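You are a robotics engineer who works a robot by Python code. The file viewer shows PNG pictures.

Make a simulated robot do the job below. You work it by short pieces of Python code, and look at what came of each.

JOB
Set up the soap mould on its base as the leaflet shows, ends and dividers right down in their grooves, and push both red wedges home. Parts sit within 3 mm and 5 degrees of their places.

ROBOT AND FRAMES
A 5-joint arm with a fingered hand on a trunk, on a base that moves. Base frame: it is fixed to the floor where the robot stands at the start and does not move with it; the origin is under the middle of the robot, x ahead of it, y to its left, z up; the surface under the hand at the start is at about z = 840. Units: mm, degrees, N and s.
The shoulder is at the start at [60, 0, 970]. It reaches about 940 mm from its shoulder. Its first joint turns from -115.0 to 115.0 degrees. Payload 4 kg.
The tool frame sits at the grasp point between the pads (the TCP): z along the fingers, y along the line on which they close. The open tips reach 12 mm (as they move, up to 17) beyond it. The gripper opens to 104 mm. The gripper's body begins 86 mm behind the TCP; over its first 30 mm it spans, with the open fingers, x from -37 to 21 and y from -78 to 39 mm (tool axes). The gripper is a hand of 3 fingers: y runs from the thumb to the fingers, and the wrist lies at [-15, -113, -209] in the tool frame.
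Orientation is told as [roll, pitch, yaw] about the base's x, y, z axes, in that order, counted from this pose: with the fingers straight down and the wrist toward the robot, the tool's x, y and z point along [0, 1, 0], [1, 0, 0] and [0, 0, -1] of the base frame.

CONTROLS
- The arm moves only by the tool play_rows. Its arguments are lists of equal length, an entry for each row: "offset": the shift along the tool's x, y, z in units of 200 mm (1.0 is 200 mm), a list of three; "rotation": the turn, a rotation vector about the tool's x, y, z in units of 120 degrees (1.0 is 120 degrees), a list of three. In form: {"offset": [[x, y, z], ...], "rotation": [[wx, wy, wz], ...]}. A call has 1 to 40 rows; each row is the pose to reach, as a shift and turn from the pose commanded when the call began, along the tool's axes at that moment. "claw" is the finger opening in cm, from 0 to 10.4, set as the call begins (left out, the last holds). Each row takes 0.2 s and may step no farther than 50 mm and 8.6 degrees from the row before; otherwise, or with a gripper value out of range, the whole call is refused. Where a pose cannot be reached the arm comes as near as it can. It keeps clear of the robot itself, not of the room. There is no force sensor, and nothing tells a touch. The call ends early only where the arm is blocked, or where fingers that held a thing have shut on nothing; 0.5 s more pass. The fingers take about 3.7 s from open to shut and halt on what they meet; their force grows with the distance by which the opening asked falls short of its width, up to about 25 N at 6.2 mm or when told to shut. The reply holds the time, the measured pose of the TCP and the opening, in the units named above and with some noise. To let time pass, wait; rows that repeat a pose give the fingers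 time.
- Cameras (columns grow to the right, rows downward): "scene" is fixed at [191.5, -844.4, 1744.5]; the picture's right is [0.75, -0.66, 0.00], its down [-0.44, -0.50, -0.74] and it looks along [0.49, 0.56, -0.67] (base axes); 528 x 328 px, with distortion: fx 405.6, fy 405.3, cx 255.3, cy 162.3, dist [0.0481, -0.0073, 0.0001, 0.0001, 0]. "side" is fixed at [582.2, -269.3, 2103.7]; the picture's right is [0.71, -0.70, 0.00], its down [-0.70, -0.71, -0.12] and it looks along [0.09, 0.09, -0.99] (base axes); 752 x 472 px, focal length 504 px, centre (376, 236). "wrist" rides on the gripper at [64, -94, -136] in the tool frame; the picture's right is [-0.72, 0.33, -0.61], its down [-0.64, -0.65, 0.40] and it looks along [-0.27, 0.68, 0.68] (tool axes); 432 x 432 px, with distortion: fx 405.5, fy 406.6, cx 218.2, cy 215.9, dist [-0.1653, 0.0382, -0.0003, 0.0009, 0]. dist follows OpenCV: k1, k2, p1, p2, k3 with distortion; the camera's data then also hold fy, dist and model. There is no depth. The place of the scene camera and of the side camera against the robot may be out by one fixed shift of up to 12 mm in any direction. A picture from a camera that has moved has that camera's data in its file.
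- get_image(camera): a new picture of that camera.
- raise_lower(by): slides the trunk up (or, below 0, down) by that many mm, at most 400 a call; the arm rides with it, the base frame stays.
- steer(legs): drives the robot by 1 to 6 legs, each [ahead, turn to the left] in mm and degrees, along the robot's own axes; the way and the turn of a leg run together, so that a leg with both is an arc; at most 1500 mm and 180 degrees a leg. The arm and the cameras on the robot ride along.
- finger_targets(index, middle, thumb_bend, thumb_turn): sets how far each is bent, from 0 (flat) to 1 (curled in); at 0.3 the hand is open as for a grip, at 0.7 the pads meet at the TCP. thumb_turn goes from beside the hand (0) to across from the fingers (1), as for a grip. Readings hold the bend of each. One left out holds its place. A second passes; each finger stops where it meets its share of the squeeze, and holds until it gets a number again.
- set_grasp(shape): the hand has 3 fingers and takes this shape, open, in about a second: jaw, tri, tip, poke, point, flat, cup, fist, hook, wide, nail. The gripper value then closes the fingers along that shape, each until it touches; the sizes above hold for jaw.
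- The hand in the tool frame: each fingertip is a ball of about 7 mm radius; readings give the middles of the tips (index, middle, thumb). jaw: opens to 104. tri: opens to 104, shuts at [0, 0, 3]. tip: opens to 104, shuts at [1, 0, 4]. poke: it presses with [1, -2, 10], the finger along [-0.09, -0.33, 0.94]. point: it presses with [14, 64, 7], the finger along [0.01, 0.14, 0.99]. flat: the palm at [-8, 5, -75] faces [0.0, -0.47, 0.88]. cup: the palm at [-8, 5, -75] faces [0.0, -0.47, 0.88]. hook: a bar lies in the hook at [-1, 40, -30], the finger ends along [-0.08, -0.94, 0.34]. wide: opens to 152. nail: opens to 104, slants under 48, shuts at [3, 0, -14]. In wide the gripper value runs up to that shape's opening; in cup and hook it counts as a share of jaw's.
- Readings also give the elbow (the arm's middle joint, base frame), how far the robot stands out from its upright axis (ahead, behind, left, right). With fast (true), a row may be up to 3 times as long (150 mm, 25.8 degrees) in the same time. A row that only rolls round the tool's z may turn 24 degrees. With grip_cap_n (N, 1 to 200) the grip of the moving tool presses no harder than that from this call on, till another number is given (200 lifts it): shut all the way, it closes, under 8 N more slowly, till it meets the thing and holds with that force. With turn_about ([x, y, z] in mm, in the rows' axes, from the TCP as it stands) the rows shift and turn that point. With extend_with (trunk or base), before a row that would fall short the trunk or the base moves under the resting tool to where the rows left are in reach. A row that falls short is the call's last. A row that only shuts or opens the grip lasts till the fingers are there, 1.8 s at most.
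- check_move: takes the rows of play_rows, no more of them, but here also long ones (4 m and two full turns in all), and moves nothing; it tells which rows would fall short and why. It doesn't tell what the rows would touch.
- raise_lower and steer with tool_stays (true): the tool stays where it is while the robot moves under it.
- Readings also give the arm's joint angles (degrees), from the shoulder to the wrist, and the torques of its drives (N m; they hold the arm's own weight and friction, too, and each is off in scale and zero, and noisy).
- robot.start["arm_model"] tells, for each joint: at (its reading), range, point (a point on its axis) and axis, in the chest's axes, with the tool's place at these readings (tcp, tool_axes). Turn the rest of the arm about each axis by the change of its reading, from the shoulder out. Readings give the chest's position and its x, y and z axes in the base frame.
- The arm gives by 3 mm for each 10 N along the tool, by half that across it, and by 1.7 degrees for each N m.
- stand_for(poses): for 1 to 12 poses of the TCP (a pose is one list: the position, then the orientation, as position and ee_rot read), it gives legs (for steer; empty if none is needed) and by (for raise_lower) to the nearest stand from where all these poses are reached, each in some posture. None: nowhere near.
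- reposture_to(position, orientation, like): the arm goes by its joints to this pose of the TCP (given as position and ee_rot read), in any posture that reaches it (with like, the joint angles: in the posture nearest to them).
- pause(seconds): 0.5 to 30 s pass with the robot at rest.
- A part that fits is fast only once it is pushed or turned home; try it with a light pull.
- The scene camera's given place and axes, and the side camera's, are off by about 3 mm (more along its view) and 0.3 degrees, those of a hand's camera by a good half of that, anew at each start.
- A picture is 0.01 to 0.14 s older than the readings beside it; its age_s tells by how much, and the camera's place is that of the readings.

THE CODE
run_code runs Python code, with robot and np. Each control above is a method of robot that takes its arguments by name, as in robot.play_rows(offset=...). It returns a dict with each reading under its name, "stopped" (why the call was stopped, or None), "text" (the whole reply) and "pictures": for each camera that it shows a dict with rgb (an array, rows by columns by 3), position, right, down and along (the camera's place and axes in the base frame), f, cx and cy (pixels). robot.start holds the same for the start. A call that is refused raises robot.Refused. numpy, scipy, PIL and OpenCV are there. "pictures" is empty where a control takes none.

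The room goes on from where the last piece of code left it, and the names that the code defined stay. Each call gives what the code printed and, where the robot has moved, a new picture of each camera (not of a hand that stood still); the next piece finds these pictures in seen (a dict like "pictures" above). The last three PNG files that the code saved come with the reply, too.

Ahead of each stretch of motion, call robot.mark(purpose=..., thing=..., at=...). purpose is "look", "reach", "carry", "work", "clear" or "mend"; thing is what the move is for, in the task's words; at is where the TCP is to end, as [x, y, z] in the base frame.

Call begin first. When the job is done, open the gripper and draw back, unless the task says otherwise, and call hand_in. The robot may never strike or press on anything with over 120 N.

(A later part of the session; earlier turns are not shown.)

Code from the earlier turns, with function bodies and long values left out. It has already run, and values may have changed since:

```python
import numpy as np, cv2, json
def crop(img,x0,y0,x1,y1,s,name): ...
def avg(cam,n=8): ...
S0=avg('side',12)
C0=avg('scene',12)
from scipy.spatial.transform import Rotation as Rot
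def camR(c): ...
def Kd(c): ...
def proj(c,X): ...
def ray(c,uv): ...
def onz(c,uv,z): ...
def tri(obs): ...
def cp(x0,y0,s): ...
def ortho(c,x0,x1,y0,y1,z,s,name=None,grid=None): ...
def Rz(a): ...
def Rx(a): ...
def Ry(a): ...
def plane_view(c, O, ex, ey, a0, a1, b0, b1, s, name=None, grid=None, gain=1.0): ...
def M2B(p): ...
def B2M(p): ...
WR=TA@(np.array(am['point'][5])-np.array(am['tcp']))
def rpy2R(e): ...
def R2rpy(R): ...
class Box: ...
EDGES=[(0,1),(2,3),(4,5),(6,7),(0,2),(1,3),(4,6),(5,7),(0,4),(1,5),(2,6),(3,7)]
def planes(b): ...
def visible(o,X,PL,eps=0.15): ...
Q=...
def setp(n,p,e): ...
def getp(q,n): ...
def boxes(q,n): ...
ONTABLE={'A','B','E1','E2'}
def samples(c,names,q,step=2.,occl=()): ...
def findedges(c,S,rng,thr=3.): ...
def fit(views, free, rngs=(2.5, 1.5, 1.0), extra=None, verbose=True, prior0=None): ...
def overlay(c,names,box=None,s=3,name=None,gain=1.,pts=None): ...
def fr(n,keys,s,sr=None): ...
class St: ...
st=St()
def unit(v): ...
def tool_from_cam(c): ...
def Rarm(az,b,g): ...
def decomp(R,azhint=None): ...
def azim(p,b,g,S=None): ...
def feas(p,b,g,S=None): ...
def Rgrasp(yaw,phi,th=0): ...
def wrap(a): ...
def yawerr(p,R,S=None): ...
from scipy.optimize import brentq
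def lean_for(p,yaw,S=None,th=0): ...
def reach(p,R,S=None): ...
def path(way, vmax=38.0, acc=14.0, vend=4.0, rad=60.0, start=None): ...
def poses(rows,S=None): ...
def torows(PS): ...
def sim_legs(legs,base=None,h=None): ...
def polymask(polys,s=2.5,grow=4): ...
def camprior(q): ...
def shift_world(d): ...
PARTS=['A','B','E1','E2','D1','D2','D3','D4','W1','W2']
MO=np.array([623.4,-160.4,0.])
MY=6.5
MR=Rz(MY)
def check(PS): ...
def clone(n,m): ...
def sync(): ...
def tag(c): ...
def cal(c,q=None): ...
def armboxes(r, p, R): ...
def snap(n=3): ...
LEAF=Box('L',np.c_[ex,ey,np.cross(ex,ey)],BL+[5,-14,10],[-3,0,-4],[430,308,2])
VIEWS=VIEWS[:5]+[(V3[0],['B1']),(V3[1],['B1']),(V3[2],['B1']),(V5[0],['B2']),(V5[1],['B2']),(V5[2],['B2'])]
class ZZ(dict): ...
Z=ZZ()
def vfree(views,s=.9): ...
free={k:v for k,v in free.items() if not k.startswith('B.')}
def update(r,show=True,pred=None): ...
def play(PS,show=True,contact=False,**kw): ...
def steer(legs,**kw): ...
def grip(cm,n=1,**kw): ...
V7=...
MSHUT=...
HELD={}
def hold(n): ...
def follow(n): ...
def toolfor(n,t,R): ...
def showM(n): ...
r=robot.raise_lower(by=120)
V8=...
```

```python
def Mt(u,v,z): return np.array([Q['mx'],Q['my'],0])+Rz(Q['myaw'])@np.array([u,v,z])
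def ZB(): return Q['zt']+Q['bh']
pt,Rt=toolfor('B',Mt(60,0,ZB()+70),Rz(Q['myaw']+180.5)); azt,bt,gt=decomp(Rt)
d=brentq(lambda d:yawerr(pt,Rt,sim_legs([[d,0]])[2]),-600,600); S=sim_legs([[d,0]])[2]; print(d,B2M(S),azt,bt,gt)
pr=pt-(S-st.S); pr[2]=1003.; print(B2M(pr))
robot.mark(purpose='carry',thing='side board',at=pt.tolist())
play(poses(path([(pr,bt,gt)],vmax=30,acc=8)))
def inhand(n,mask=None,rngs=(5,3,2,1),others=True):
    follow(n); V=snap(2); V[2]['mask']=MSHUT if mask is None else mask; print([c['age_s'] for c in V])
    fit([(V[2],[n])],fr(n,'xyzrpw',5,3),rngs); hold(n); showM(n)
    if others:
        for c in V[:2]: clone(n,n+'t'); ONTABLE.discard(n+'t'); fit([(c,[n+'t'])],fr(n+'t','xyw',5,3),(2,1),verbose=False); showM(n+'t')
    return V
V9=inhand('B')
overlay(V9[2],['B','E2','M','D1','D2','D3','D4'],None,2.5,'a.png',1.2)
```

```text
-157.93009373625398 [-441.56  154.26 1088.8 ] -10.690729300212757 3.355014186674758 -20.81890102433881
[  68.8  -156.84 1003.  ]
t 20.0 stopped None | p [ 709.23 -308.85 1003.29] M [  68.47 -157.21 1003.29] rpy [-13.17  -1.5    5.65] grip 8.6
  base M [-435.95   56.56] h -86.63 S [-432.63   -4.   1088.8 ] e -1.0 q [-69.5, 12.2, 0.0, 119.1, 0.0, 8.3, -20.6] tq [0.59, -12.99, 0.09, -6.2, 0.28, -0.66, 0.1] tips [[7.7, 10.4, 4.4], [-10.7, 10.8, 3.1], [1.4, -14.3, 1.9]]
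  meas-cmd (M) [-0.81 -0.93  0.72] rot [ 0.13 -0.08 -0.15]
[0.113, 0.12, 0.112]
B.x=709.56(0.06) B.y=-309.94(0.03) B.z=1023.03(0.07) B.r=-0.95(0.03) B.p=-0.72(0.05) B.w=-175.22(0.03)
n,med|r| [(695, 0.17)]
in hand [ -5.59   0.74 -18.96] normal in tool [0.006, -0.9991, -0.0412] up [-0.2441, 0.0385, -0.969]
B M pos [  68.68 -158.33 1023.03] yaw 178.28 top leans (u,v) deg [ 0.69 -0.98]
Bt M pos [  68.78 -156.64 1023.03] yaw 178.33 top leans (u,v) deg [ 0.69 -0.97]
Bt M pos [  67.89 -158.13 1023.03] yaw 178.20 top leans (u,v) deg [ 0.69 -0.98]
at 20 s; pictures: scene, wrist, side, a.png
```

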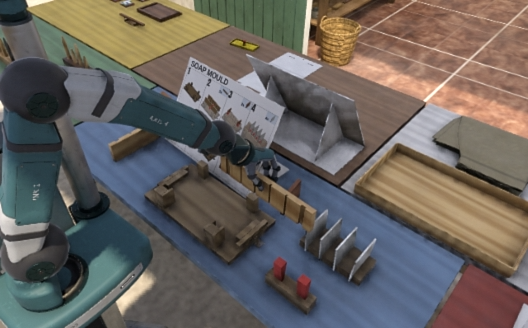

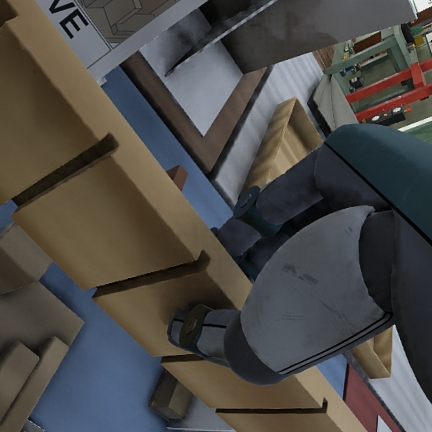

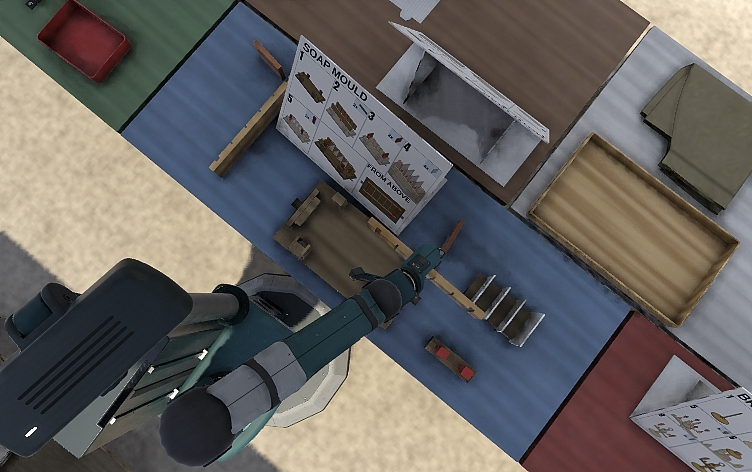

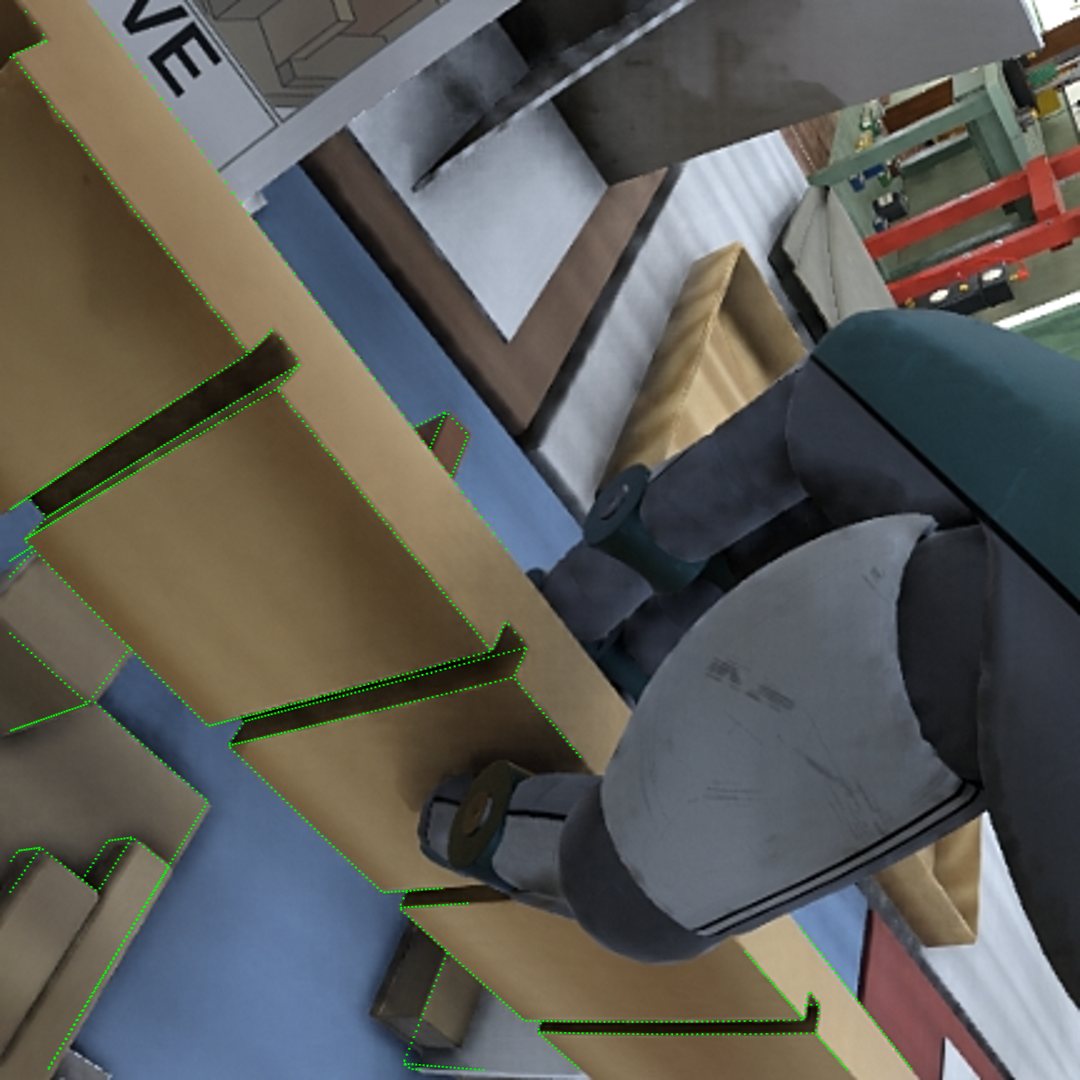

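```python
V9b=snap(3)
print(np.abs(V9b[0]['rgb']-V9[0]['rgb'])[30:240,270:480].mean())
crop(V9b[0]['rgb'],265,25,485,245,5,'a.png'); crop(V9b[1]['rgb'],160,50,320,210,6,'b.png'); crop(S0['rgb'],265,25,485,245,5,'c.png')
```

```text
0.5514890400604685
at 20 s; pictures: a.png, b.png, c.png
```

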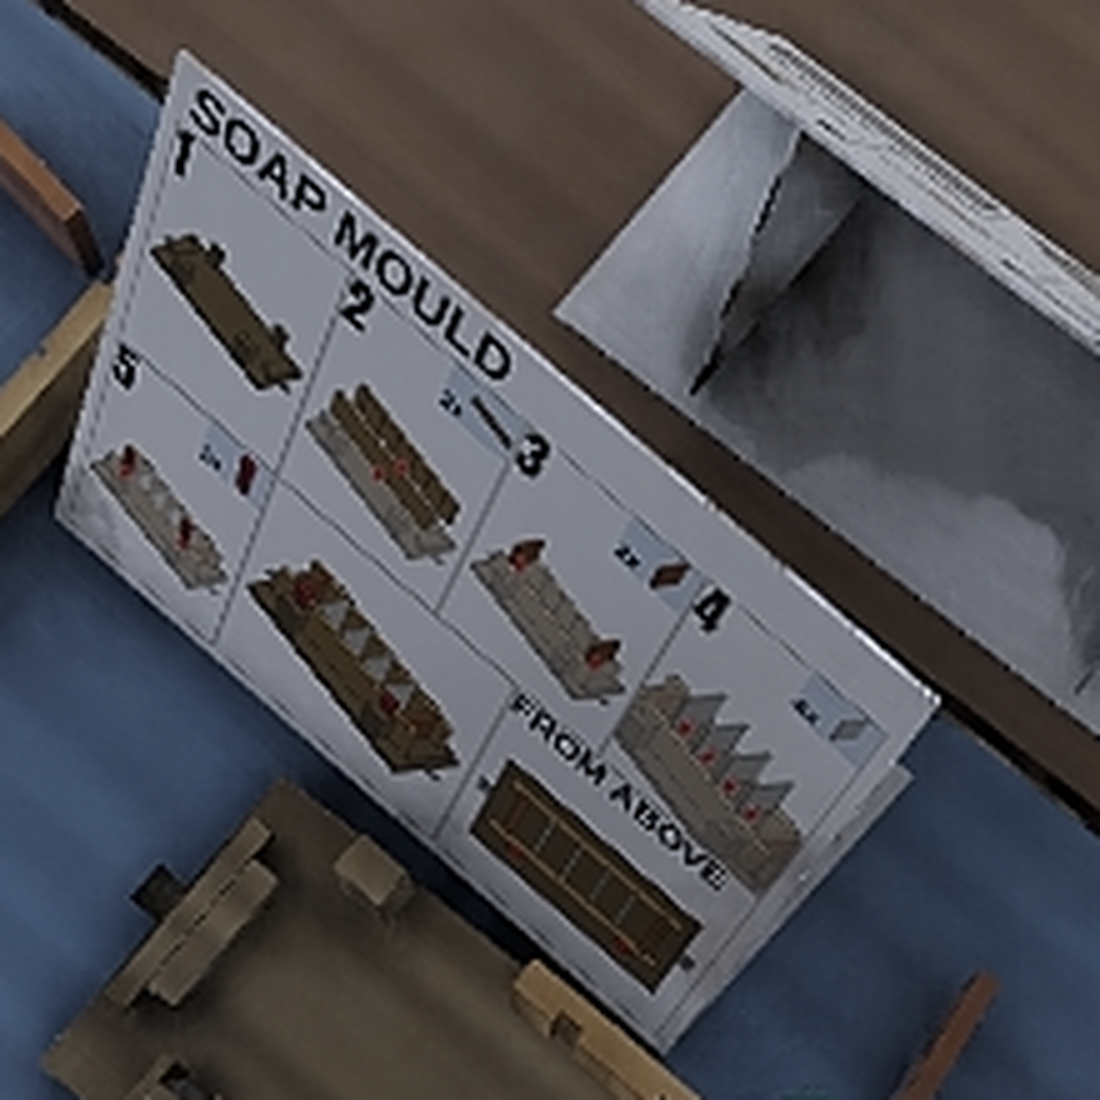

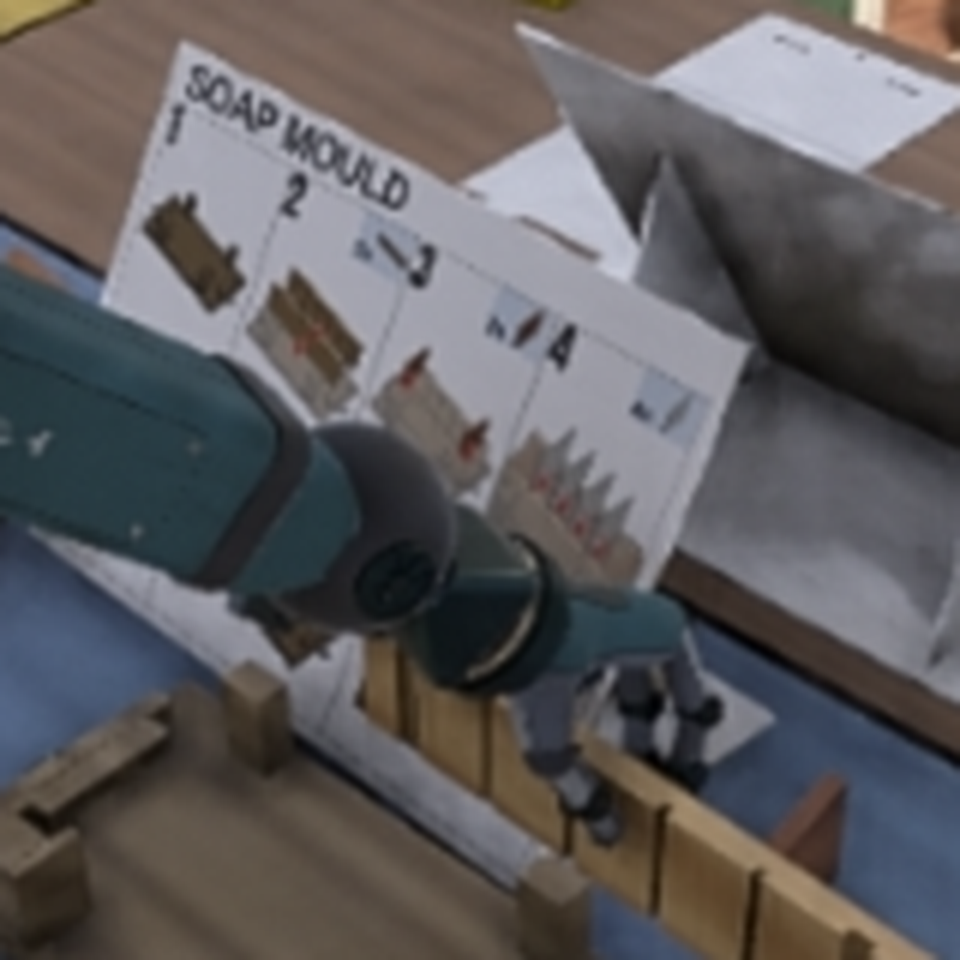

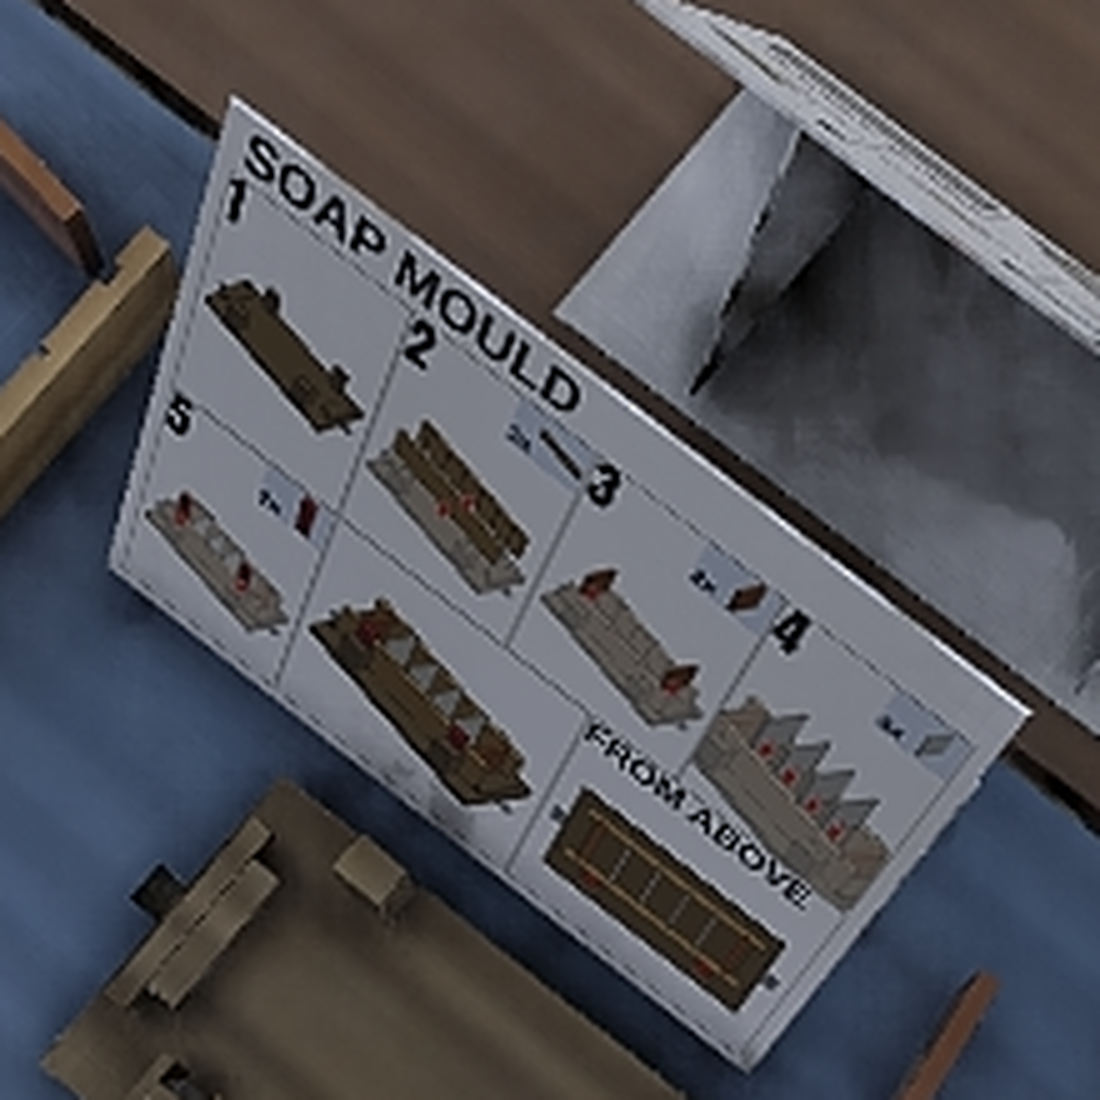

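```python
sp=cp(265,25,5); cq=cp(160,50,6); cs,cc=cal(S0),cal(C0)
old=dict(TL=tri([(cs,np.array(sp(231,94))),(cc,np.array(cq(218,59)))])[0],TR=tri([(cs,np.array(sp(1033,713))),(cc,np.array(cq(831,357)))])[0],BL=onz(cs,sp(108,567),840),BR=onz(cs,sp(746,1073),840))
new=dict(TL=tri([(cs,np.array(sp(181,47))),(cc,np.array(cq(183,40)))])[0],TR=tri([(cs,np.array(sp(940,700))),(cc,np.array(cq(753,348)))])[0],BL=onz(cs,sp(53,517),840),BR=onz(cs,sp(664,1057),840))
for k in old: print(k,B2M(old[k]),B2M(new[k]),np.linalg.norm(new[k]-old[k]).round(1))
print('foot rear right',B2M(onz(cs,sp(912,777),841)),B2M(onz(cc,cq(775,718),841)),'old',B2M(onz(cc,cq(842,725),841)))
print('mean shift',np.mean([new[k]-old[k] for k in old],0)@MR)
clone('A0','A'); clone('E10','E1'); clone('E20','E2')
print('A',B2M(np.vstack([b.V for b in boxes(Q,'A')]))[[1,3]]); print('E1',B2M(boxes(Q,'E1')[0].V)[[1,3,5,7]])
print('A changed',np.abs(V9b[0]['rgb']-S0['rgb'])[110:180,205:260].mean())
```

```text
TL [ 275.7   323.79 1104.8 ] [ 277.89  353.87 1104.75] 30.2
TR [ 277.69  -98.33 1102.55] [ 258.75  -66.11 1102.2 ] 37.4
BL [123.83 322.2  840.  ] [126.28 361.5  840.  ] 39.4
BR [125.5  -97.55 840.  ] [105.77 -60.29 840.  ] 42.2
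foot rear right [298.35 -68.74 841.  ] [298.46 -69.17 841.  ] old [318.65 -99.74 841.  ]
mean shift [-8.51 34.71 -0.1 ]
A [[259.91 382.01 907.92]
 [-60.57 383.28 907.92]]
E1 [[236.19 430.31 907.79]
 [250.46 524.01 907.79]
 [247.67 428.57 907.79]
 [261.94 522.26 907.79]]
A changed 3.724004329004329
at 20 s; pictures: none, as the robot has not moved
```

```python
def MBox(name,lo,hi,R=None): return Box(name,MR,MO,lo,hi)
lex=unit(new['TR']-new['TL']); lex[2]=0; lex=unit(lex); ley=new['TL']-new['BL']; ley=unit(ley-lex*(ley@lex)); LO=new['BL']+lex*2
LEAF0=LEAF; LEAF=Box('leaflet',np.c_[lex,ley,np.cross(lex,ley)],LO,[0,0,-4],[425,308,1])
FOOT=Box('leafletfoot',np.c_[lex,np.cross([0,0,1],lex),[0,0,1]],LO,[0,0,-2],[425,195,3])
TABLE=MBox('table',[-143,-1500,790],[900,1900,838.5])
RACK=MBox('rack',[80,-468,838],[160,-272,862]); WHOLD=MBox('wholder',[-73,-412,838],[-29,-276,866])
TRAY=Box('redtray',np.eye(3),np.zeros(3),[440,610,838],[640,860,900])
def boxdist(b,X):
    o=b.V[1]; A=np.array([b.V[5]-o,b.V[3]-o,b.V[4]-b.V[5]]); L=np.linalg.norm(A,axis=1); Y=(X-o)@(A/L[:,None]).T; d=np.maximum(-Y,Y-L)
    return np.linalg.norm(np.maximum(d,0),axis=1)+np.minimum(d.max(1),0)
def handballs(op):
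    y=op/2+7.5; out=[]
    def cap(a,b,r0,r1=None):
        a=np.array(a,float);b=np.array(b,float); n=max(2,int(np.linalg.norm(b-a)/6))
        for t in np.linspace(0,1,n): out.append(np.r_[a+t*(b-a),r0+t*((r1 or r0)-r0)])
    for x,x2 in((6,9),(-11,-14)):
        cap([x,y,4],[x,y*.8+18,-16],7,9); cap([x,y*.8+18,-16],[x2,y*.45+33,-40],9,10); cap([x2,y*.45+33,-40],[x2,25,-78],10,13)
    cap([0,-y,3],[0,-y*.85-13,-17],7,10); cap([0,-y*.85-13,-17],[3,-y*.45-23,-50],10,13); cap([3,-y*.45-23,-50],[3,-35,-100],14,21)
    cap([-8,15,-92],[-12,-55,-130],26,36); cap([-12,-55,-135],WR,38,45); cap([68,-102,-144],[20,-80,-160],20,12)
    return np.array(out)
def partpts(n):
    t,R=getp(Q,n); V=(np.vstack([b.V for b in boxes(Q,n)])-t)@R; lo,hi=V.min(0),V.max(0); b=boxes(Q,n)[0] if n[0]=='W' else Box('',R,t,lo,hi); V=(b.V-t)@R
    return np.vstack([np.linspace(V[i],V[j],max(2,int(np.linalg.norm(V[i]-V[j])/3))) for i,j in EDGES])
def clearance(PS,op,held=None,skip=(),S=None,sub=3,first=None,lim=30):
    obs=[LEAF,FOOT,TABLE,RACK,WHOLD,TRAY]+[b for n in ['M']+PARTS if n!=held for b in boxes(Q,n)]; obs=[b for b in obs if b.name not in skip]
    H=handballs(op); PS=[first or st.cmd]+list(PS); res={}; pp=None if held is None else partpts(held)@HELD[held][1].T+HELD[held][0]
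    Ss=[st.S if S is None else S]*len(PS) if S is None or np.ndim(S)==1 else [st.S]+list(S)
    for k in range(1,len(PS)):
        for t in np.linspace(0,1,sub+1)[1:]:
            p=PS[k-1][0]*(1-t)+PS[k][0]*t; R=PS[k-1][1]@Rot.from_rotvec(t*Rot.from_matrix(PS[k-1][1].T@PS[k][1]).as_rotvec()).as_matrix(); S_=Ss[k-1]*(1-t)+Ss[k]*t
            Wp=p+R@WR; d=Wp-S_; L=min(np.linalg.norm(d),697.9); a=(341.4**2-356.6**2+L*L)/(2*L); up=unit(np.array([0,0,1.])-unit(d)*unit(d)[2]); E=S_+unit(d)*a+up*np.sqrt(max(341.4**2-a*a,0))
            sets={'hand':(p+H[:,:3]@R.T,H[:,3]),'arm':(np.vstack([np.linspace(Wp,E,20),np.linspace(E,S_,12)]),52)}
            if held: sets[held]=(p+pp@R.T,0)
            for nm,(X,r) in sets.items():
                for b in obs:
                    dd=(boxdist(b,X)-r).min()
                    if dd<res.get((nm,b.name),(lim,))[0]: res[(nm,b.name)]=(round(float(dd),1),k)
    print('clearance',{'%s-%s'%k:v for k,v in res.items()},'rows',len(PS)-1,'max reach %.0f'%max(reach(p,R,s_) for (p,R),s_ in zip(PS,Ss))); return res
def drive_poses(legs,p=None,R=None,n=8):
    p=st.p if p is None else p; R=st.R if R is None else R; PS=[];SS=[]
    for i,(d,t) in enumerate(legs):
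        for f in np.linspace(0,1,n+1)[1:]:
            b,h,S=sim_legs(list(legs[:i])+[[d*f,t*f]]); D=Rz(h-st.h); PS.append((np.r_[b,0]+D@(p-np.r_[st.base,0]),D@R)); SS.append(S)
    return PS,SS
clone('B','B3'); V9[2]['occl']=boxes(Q,'B3')
crop(V9[2]['rgb']*1.9,0,200,150,432,5,'b.png')
Q['sh']=16
VIEWS+=[(V9[2],['M','E20'])]; free.update(vfree(VIEWS))
fit(VIEWS,free,(2,1.5,1),camprior,prior0=Z)
overlay(V9[2],['M'],(0,200,150,432),5,'a.png',1.9)
```

```text
zt=837.42(1.24) mx=623.71(0.67) my=-160.72(0.63) myaw=6.51(0.07) bh=16.68(0.48) bu=95.31(0.17) bv=180.34(0.26) ph=55.14(0.53) pu0=68.88(0.29) pu1=89.93(0.41) pv=104.29(0.19) pw=14.81(0.15) sh=13.81(0.46) iu0=-31.06(0.48) iu1=51.14(0.28) iv=142.78(0.24) ov0=161.57(0.27) ov1=174.31(0.25) ou0=-47.73(0.62) ou1=68.04(0.30) ku0=-90.22(0.40) ku1=-50.75(0.25) kum=-63.89(0.33) kw0=13.05(0.36) kw1=19.99(0.25) SL=160.41(0.23) ST=7.93(0.02) SH=69.42(0.21) gp=52.06(0.09) ge=130.37(0.19) EW=47.52(0.35) ET=5.74(0.11) EH=69.58(0.42) side.x=2.40(2.02) side.y=1.42(1.80) side.z=-0.23(0.91) side.r=-0.04(0.09) side.p=0.41(0.09) side.w=-0.10(0.05) scene.x=3.64(1.54) scene.y=1.06(1.47) scene.z=-4.92(1.17) scene.r=0.36(0.08) scene.p=0.33(0.07) scene.w=-0.16(0.05) wrist.x=-1.84(0.95) wrist.y=-0.68(0.75) wrist.z=4.39(1.01) wrist.r=0.32(0.06) wrist.p=-0.06(0.06) wrist.w=0.19(0.05) gd=6.14(0.06) gw=2.75(0.02) gew=6.81(0.07) A0.x=678.63(0.66) A0.y=239.58(0.85) A0.w=96.31(0.11) B0.x=907.54(1.01) B0.y=-534.72(0.75) B0.w=179.39(0.07) E10.x=817.40(0.76) E10.y=341.71(1.13) E10.w=-2.17(0.32) E20.x=821.82(0.93) E20.y=-305.34(0.69) E20.w=-75.96(0.27) B1.x=903.35(0.98) B1.y=-485.28(0.74) B1.w=179.67(0.07) B2.x=899.72(0.95) B2.y=-435.23(0.72) B2.w=179.70(0.07) v1.x=-0.11(0.73) v1.y=0.21(0.74) v1.z=-0.03(0.79) v2.x=1.39(0.69) v2.y=-0.02(0.65) v2.z=0.98(0.80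) v3.x=-1.25(0.51) v3.y=0.75(0.47) v3.z=0.10(0.58) v4.x=0.16(0.49) v4.y=-0.92(0.47) v4.z=0.23(0.48) v5.x=1.35(0.49) v5.y=0.91(0.45) v5.z=-1.11(0.48) v11.x=0.00(0.54) v11.y=1.03(0.48) v11.z=-0.62(0.64)
n,med|r| [(1667, 0.13), (1326, 0.15), (54, 0.07), (63, 0.15), (282, 0.1), (316, 0.15), (202, 0.38), (450, 0.12), (344, 0.18), (192, 0.21), (608, 0.15), (162, 0.13)]
at 20 s; pictures: b.png, a.png
```

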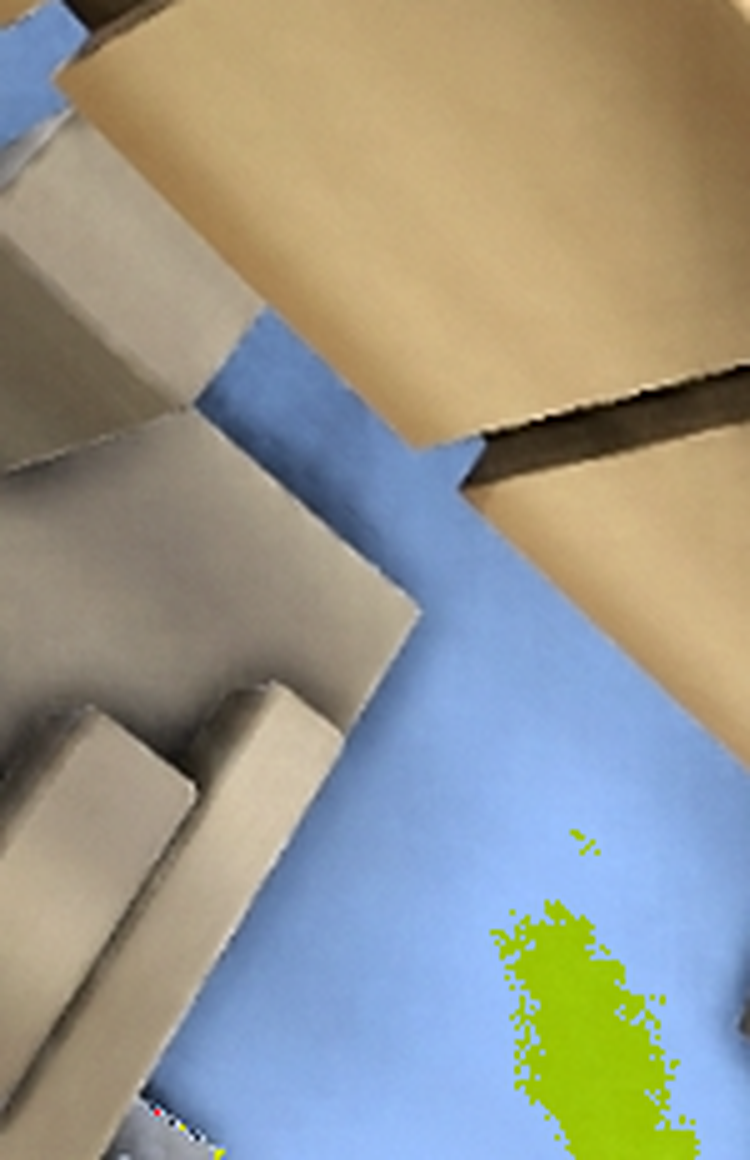

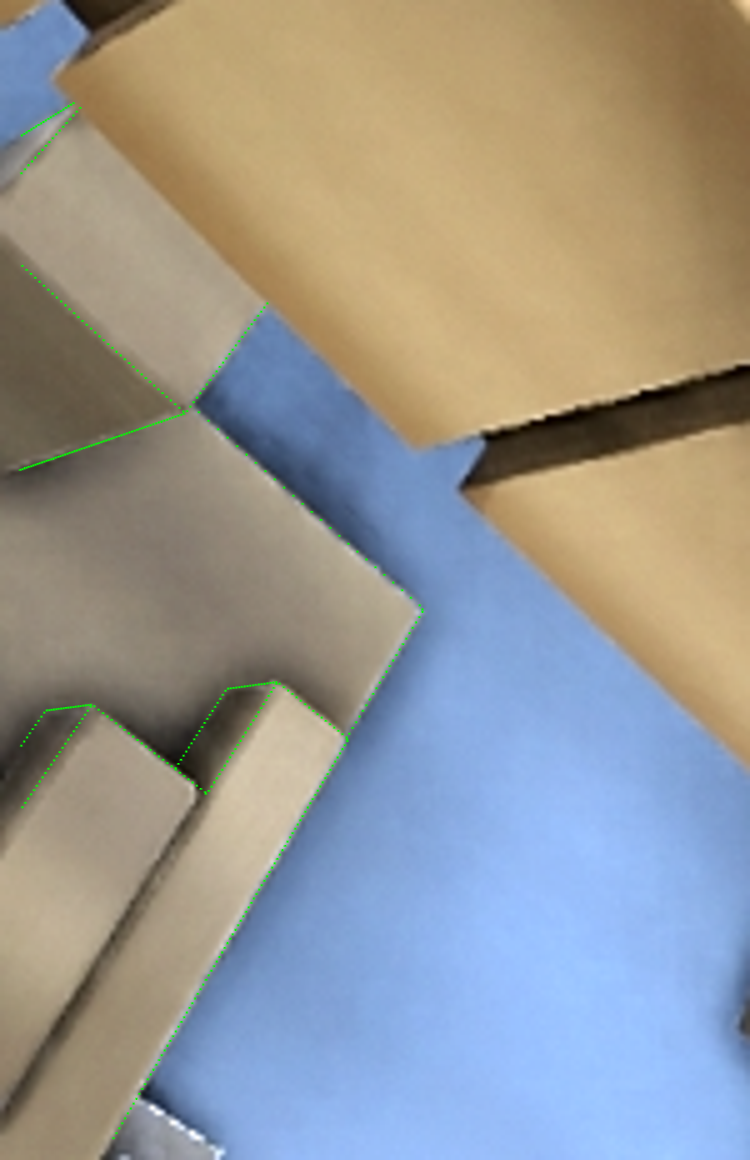

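```python
NOM=dict(SL=160,gp=52,ge=130,ST=8,gd=6,gw=2.75,gew=6.75,SH=70,EH=70,sh=14,bh=16)
Z.update(NOM); free.update(dict(SL=.08,gp=.03,ge=.08,ST=.1,gd=.1,gw=.1,gew=.1,SH=.3,EH=.3,sh=.5,bh=.5))
fit(VIEWS,free,(1.5,1),camprior,prior0=Z,verbose=False); print({k:round(Q[k],2) for k in 'zt bh mx my myaw SH SL pu0 iu1 iu0 ku1 ov0 wrist.x wrist.y wrist.z'.split()})
fit([(dict(V9[2],occl=()),['B'])],fr('B','xyzrpw',5,3),(2,1),verbose=False)
def voff(c): return np.array([Q[c['id']+'.'+k] for k in 'xyz'])
st.p=V9[2]['tool'][0]+voff(V9[2]); st.cmd=(st.p.copy(),st.cmd[1]); hold('B'); showM('B')
pt,Rt=toolfor('B',Mt(60,0,ZB()+70),Rz(Q['myaw']+179.7))
d=brentq(lambda d:yawerr(pt,Rt,sim_legs([[d,0]])[2]),-600,600); print(d)
PS,SS=drive_poses([[d,0]]); res=clearance(PS,12,'B',S=SS)
if not res:
    steer([[d,0]]); V10=inhand('B')
    overlay(V10[2],['B','M'],None,2.5,'a.png',1.4)
```

```text
{'zt': 838.34, 'bh': 16.52, 'mx': 623.16, 'my': -160.69, 'myaw': 6.52, 'SH': 69.56, 'SL': 160.01, 'pu0': 68.79, 'iu1': 50.95, 'iu0': -31.04, 'ku1': -50.66, 'ov0': 161.4, 'wrist.x': -1.6, 'wrist.y': -0.84, 'wrist.z': 3.32}
in hand [ -5.67   1.47 -17.74] normal in tool [0.0059, -0.9989, -0.0464] up [-0.2433, 0.0435, -0.969]
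B M pos [  69.66 -157.93 1021.5 ] yaw 178.22 top leans (u,v) deg [ 0.98 -0.93]
-149.98687394350915
clearance {'B-D1': (21.3, 1)} rows 8 max reach 418
at 20 s; pictures: none, as the robot has not moved
```

```python
steer([[d,0]]); V10=inhand('B')
overlay(V10[2],['B','M'],None,2.5,'a.png',1.4)
```

```text
t 21.6 stopped None | p [ 683.71 -160.77 1003.44] M [  59.88   -7.2  1003.44] rpy [-13.18  -1.39   5.89] grip 9.1
  base M [-444.75  203.71] h -86.52 S [-441.07  143.92 1088.4 ] e 0.2 q [-69.5, 12.3, 0.0, 119.0, 0.0, 8.4, -20.6] tq [0.94, -12.97, 0.09, -5.92, 0.26, -0.7, 0.04] tips [[5.1, 10.2, 4.3], [-10.7, 10.8, 3.1], [-0.8, -14.6, 2.8]]
[0.105, 0.112, 0.104]
B.x=683.78(0.06) B.y=-161.50(0.03) B.z=1023.17(0.07) B.r=-0.64(0.03) B.p=-0.61(0.05) B.w=-175.20(0.03)
n,med|r| [(691, 0.18)]
in hand [ -5.22   0.47 -19.04] normal in tool [0.0106, -0.9992, -0.0383] up [-0.239, 0.0347, -0.9704]
B M pos [  59.87   -7.93 1023.17] yaw 178.30 top leans (u,v) deg [ 0.59 -0.66]
Bt M pos [  59.82   -8.34 1023.17] yaw 178.19 top leans (u,v) deg [ 0.59 -0.66]
Bt M pos [  59.54   -9.61 1023.17] yaw 178.07 top leans (u,v) deg [ 0.59 -0.66]
at 22 s; pictures: scene, wrist, side, a.png
```

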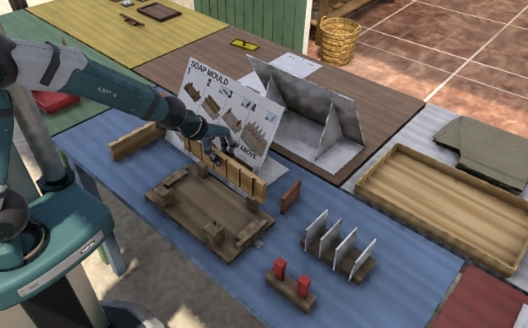

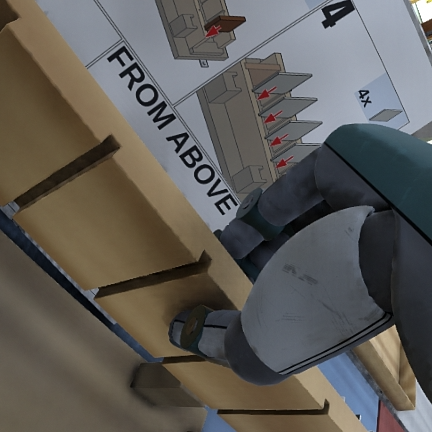

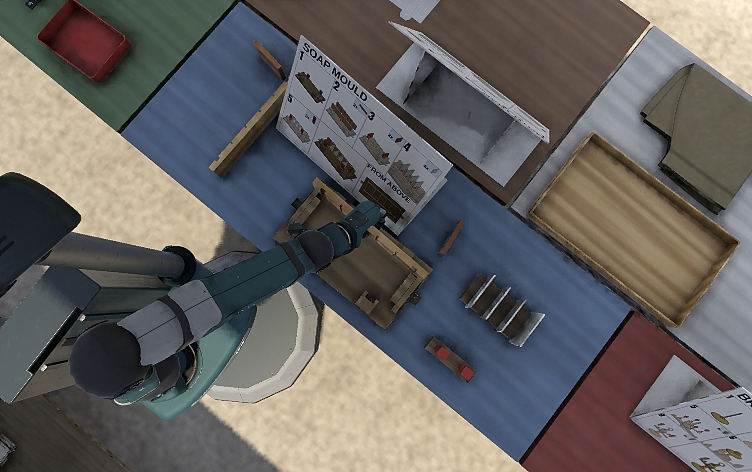

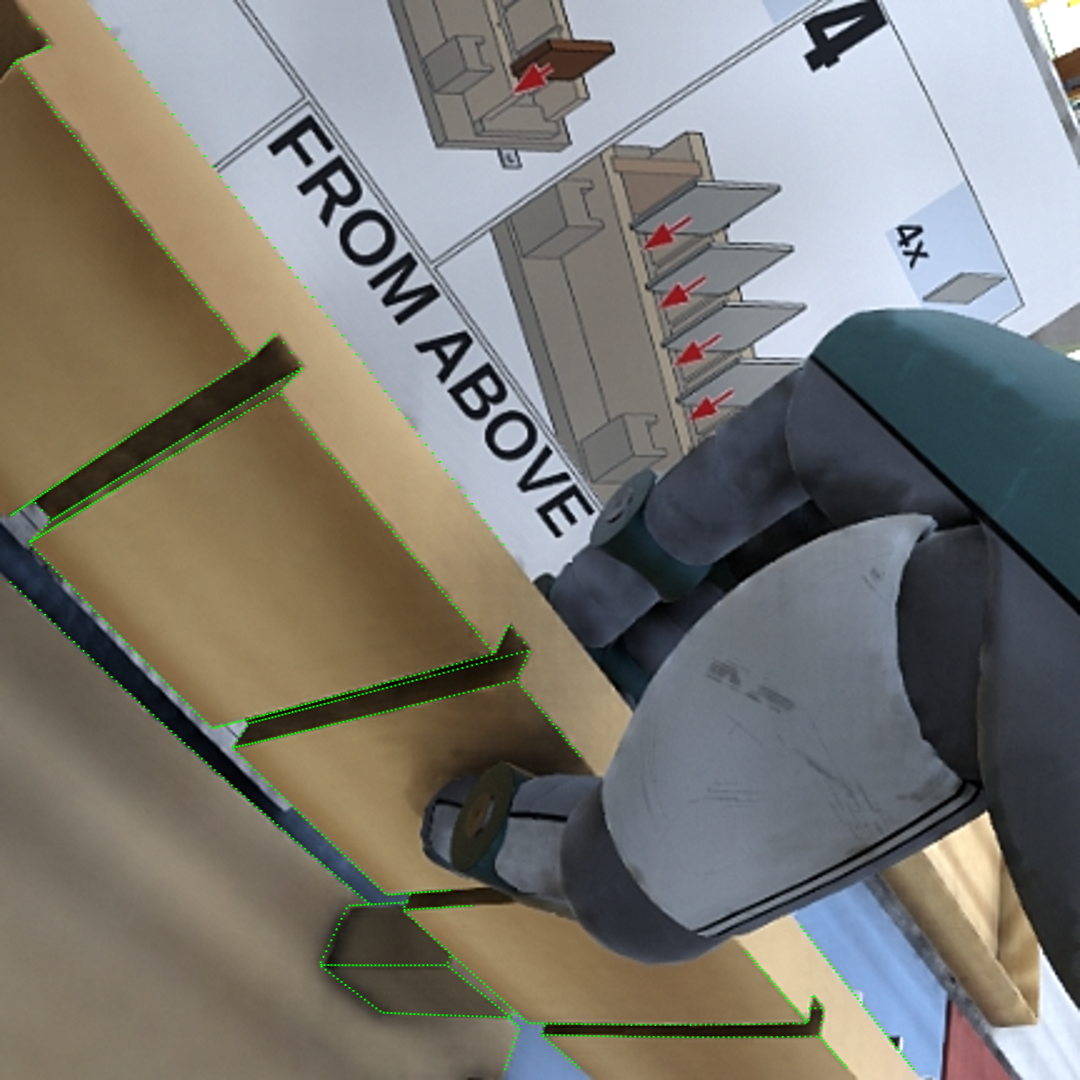

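```python
def target(n,u,v,z,yaw,lu=0,lv=0):
    # tool pose that puts the held part upright at (u,v,z); its yaw is what the arm's plane allows
    w=yaw
    for i in range(4):
        pt,Rt=toolfor(n,Mt(u,v,z),Rz(Q['myaw'])@Ry(lu)@Rx(-lv)@Rz(w)); w+=yawerr(pt,Rt)
    _,b,g=decomp(Rt); return (pt,b,g),w-yaw
w1,e=target('B',56.5,0,ZB()+70+70,180); w2,e=target('B',56.5,0,ZB()+70+19,180); print('yaw error',e)
PS=poses(path([w1,w2],vmax=18,acc=8)); res=clearance(PS,12,'B')
if abs(e)<1.2 and res[('B','M')][0]>1.5:
    play(PS); V11=inhand('B')
    overlay(V11[2],['B','M'],None,2.5,'a.png',1.4); overlay(V11[0],['B','M'],(265,160,445,335),6,'b.png',1.6)
```

```text
yaw error -0.4642890731578291
clearance {'B-M': (3.3, 4)} rows 7 max reach 418
t 23.5 stopped None | p [ 679.54 -154.25  923.62] M [ 56.48  -0.25 923.62] rpy [-13.81  -2.19   6.81] grip 8.8
  base M [-443.4  203.2] h -86.51 S [-439.35  144.66 1090.4 ] e 2.0 q [-70.2, 21.0, 0.0, 123.8, 0.0, -5.9, -21.1] tq [0.65, -14.48, 0.06, -4.9, 0.27, -0.69, 0.07] tips [[7.3, 9.6, 3.1], [-10.7, 10.8, 3.1], [-0.1, -14.8, 3.4]]
  meas-cmd (M) [ 0.09 -0.93 -0.89] rot [ 0.03 -0.2  -0.36]
[0.108, 0.115, 0.106]
B.x=679.27(0.07) B.y=-154.75(0.03) B.z=943.13(0.07) B.r=-0.27(0.03) B.p=-0.22(0.05) B.w=-172.18(0.03)
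n,med|r| [(690, 0.15)]
in hand [ -5.11   0.42 -18.84] normal in tool [-0.0271, -0.999, -0.0365] up [-0.243, 0.042, -0.9691]
B M pos [ 56.15  -0.71 943.13] yaw -178.68 top leans (u,v) deg [ 0.22 -0.27]
Bt M pos [ 56.62  -0.44 943.13] yaw -178.51 top leans (u,v) deg [ 0.22 -0.27]
Bt M pos [ 56.22  -1.97 943.13] yaw -178.68 top leans (u,v) deg [ 0.22 -0.27]
at 23 s; pictures: scene, wrist, side, a.png, b.png
```

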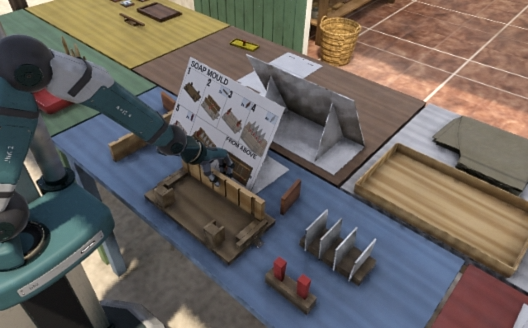

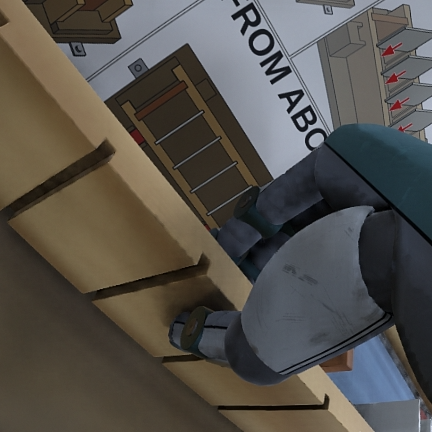

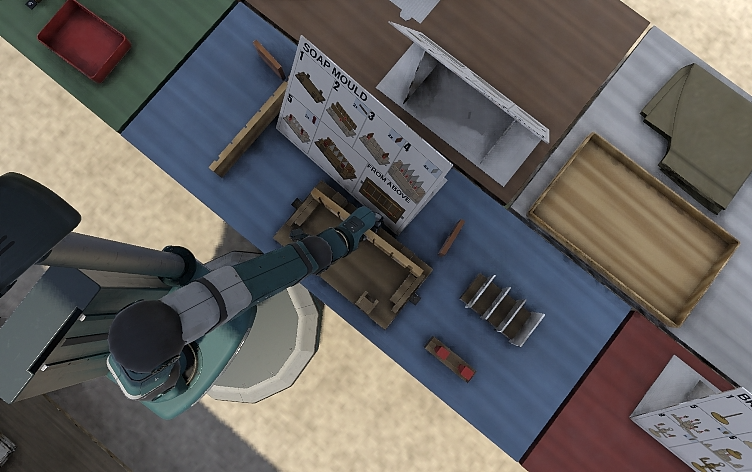

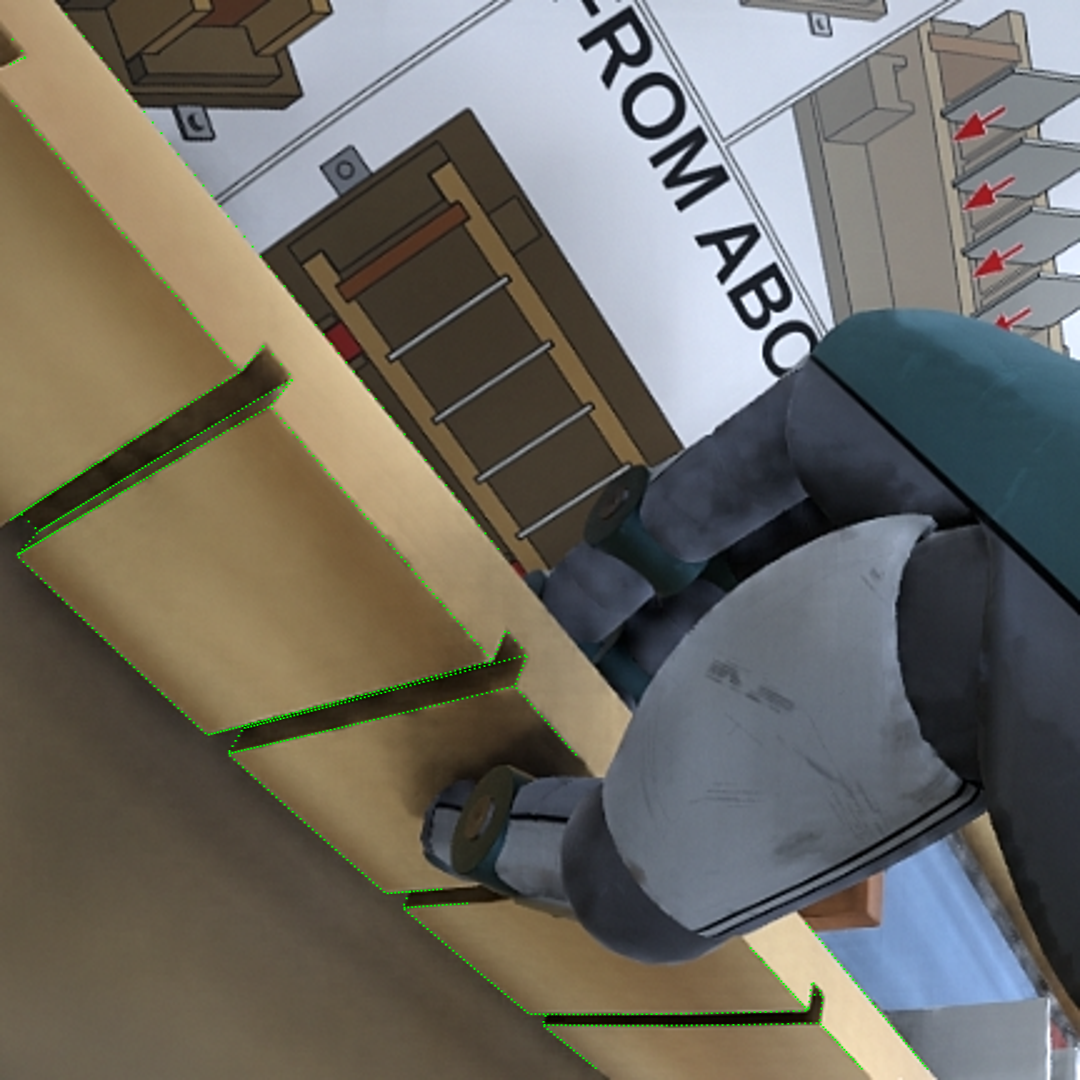

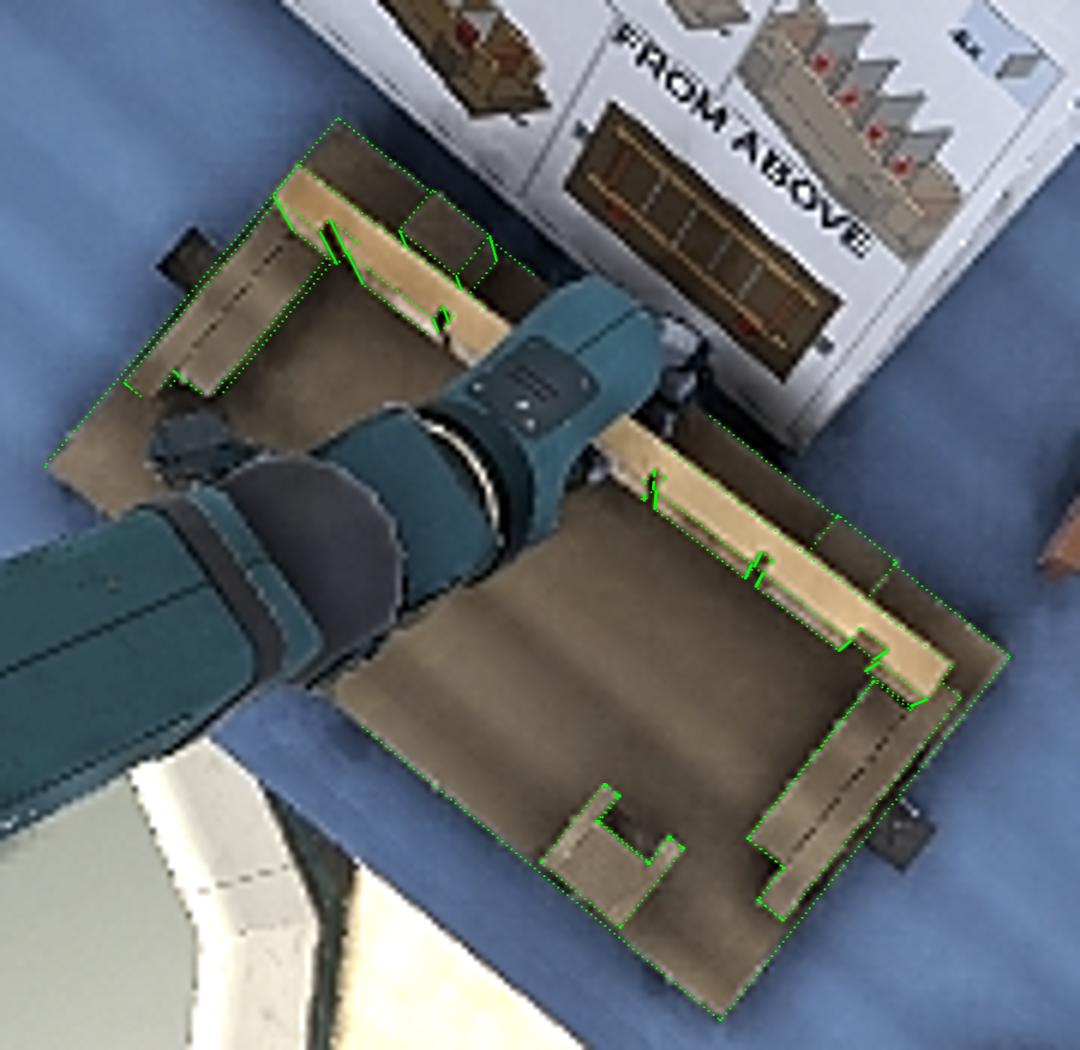

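```python
w1,e=target('B',61.2,0.1,ZB()+70+17.5,180); w2,e=target('B',61.2,0.1,ZB()+70+8,180)
play(poses(path([w1+(1.5,),w2],vmax=4,acc=3,vend=2)),grip_cap_n=14,contact=True); V12=inhand('B')
overlay(V12[0],['B','M'],(265,160,445,335),6,'b.png',1.6)
```

```text
t 25.0 stopped None | p [ 683.84 -153.76  912.99] M [ 60.8   -0.24 912.99] rpy [-14.06  -2.42   7.31] grip 9.9
  base M [-443.45  203.21] h -86.51 S [-439.65  143.83 1090.4 ] e 0.8 q [-70.4, 22.6, 0.0, 123.4, 0.0, -7.6, -21.5] tq [0.74, -14.05, 0.1, -5.28, 0.28, -0.97, 0.04] tips [[6.6, 9.4, 3.4], [-9.8, 11.0, 2.8], [0.2, -16.3, 3.2]]
  meas-cmd (M) [-0.52 -0.48 -0.36] rot [ 0.02 -0.01 -0.02]
[0.129, 0.103, 0.128]
B.x=682.78(0.06) B.y=-153.90(0.02) B.z=932.13(0.06) B.r=0.66(0.03) B.p=-0.10(0.05) B.w=-173.63(0.03)
n,med|r| [(676, 0.12)]
in hand [ -4.66  -0.26 -18.59] normal in tool [0.0052, -0.9989, -0.0466] up [-0.2316, 0.0441, -0.9718]
B M pos [ 59.73  -0.26 932.13] yaw 179.87 top leans (u,v) deg [0.1  0.66]
Bt M pos [ 60.02  -0.18 932.13] yaw 179.95 top leans (u,v) deg [0.1  0.66]
Bt M pos [ 60.52  -0.43 932.13] yaw 179.68 top leans (u,v) deg [0.1  0.66]
at 25 s; pictures: scene, wrist, side, b.png
```

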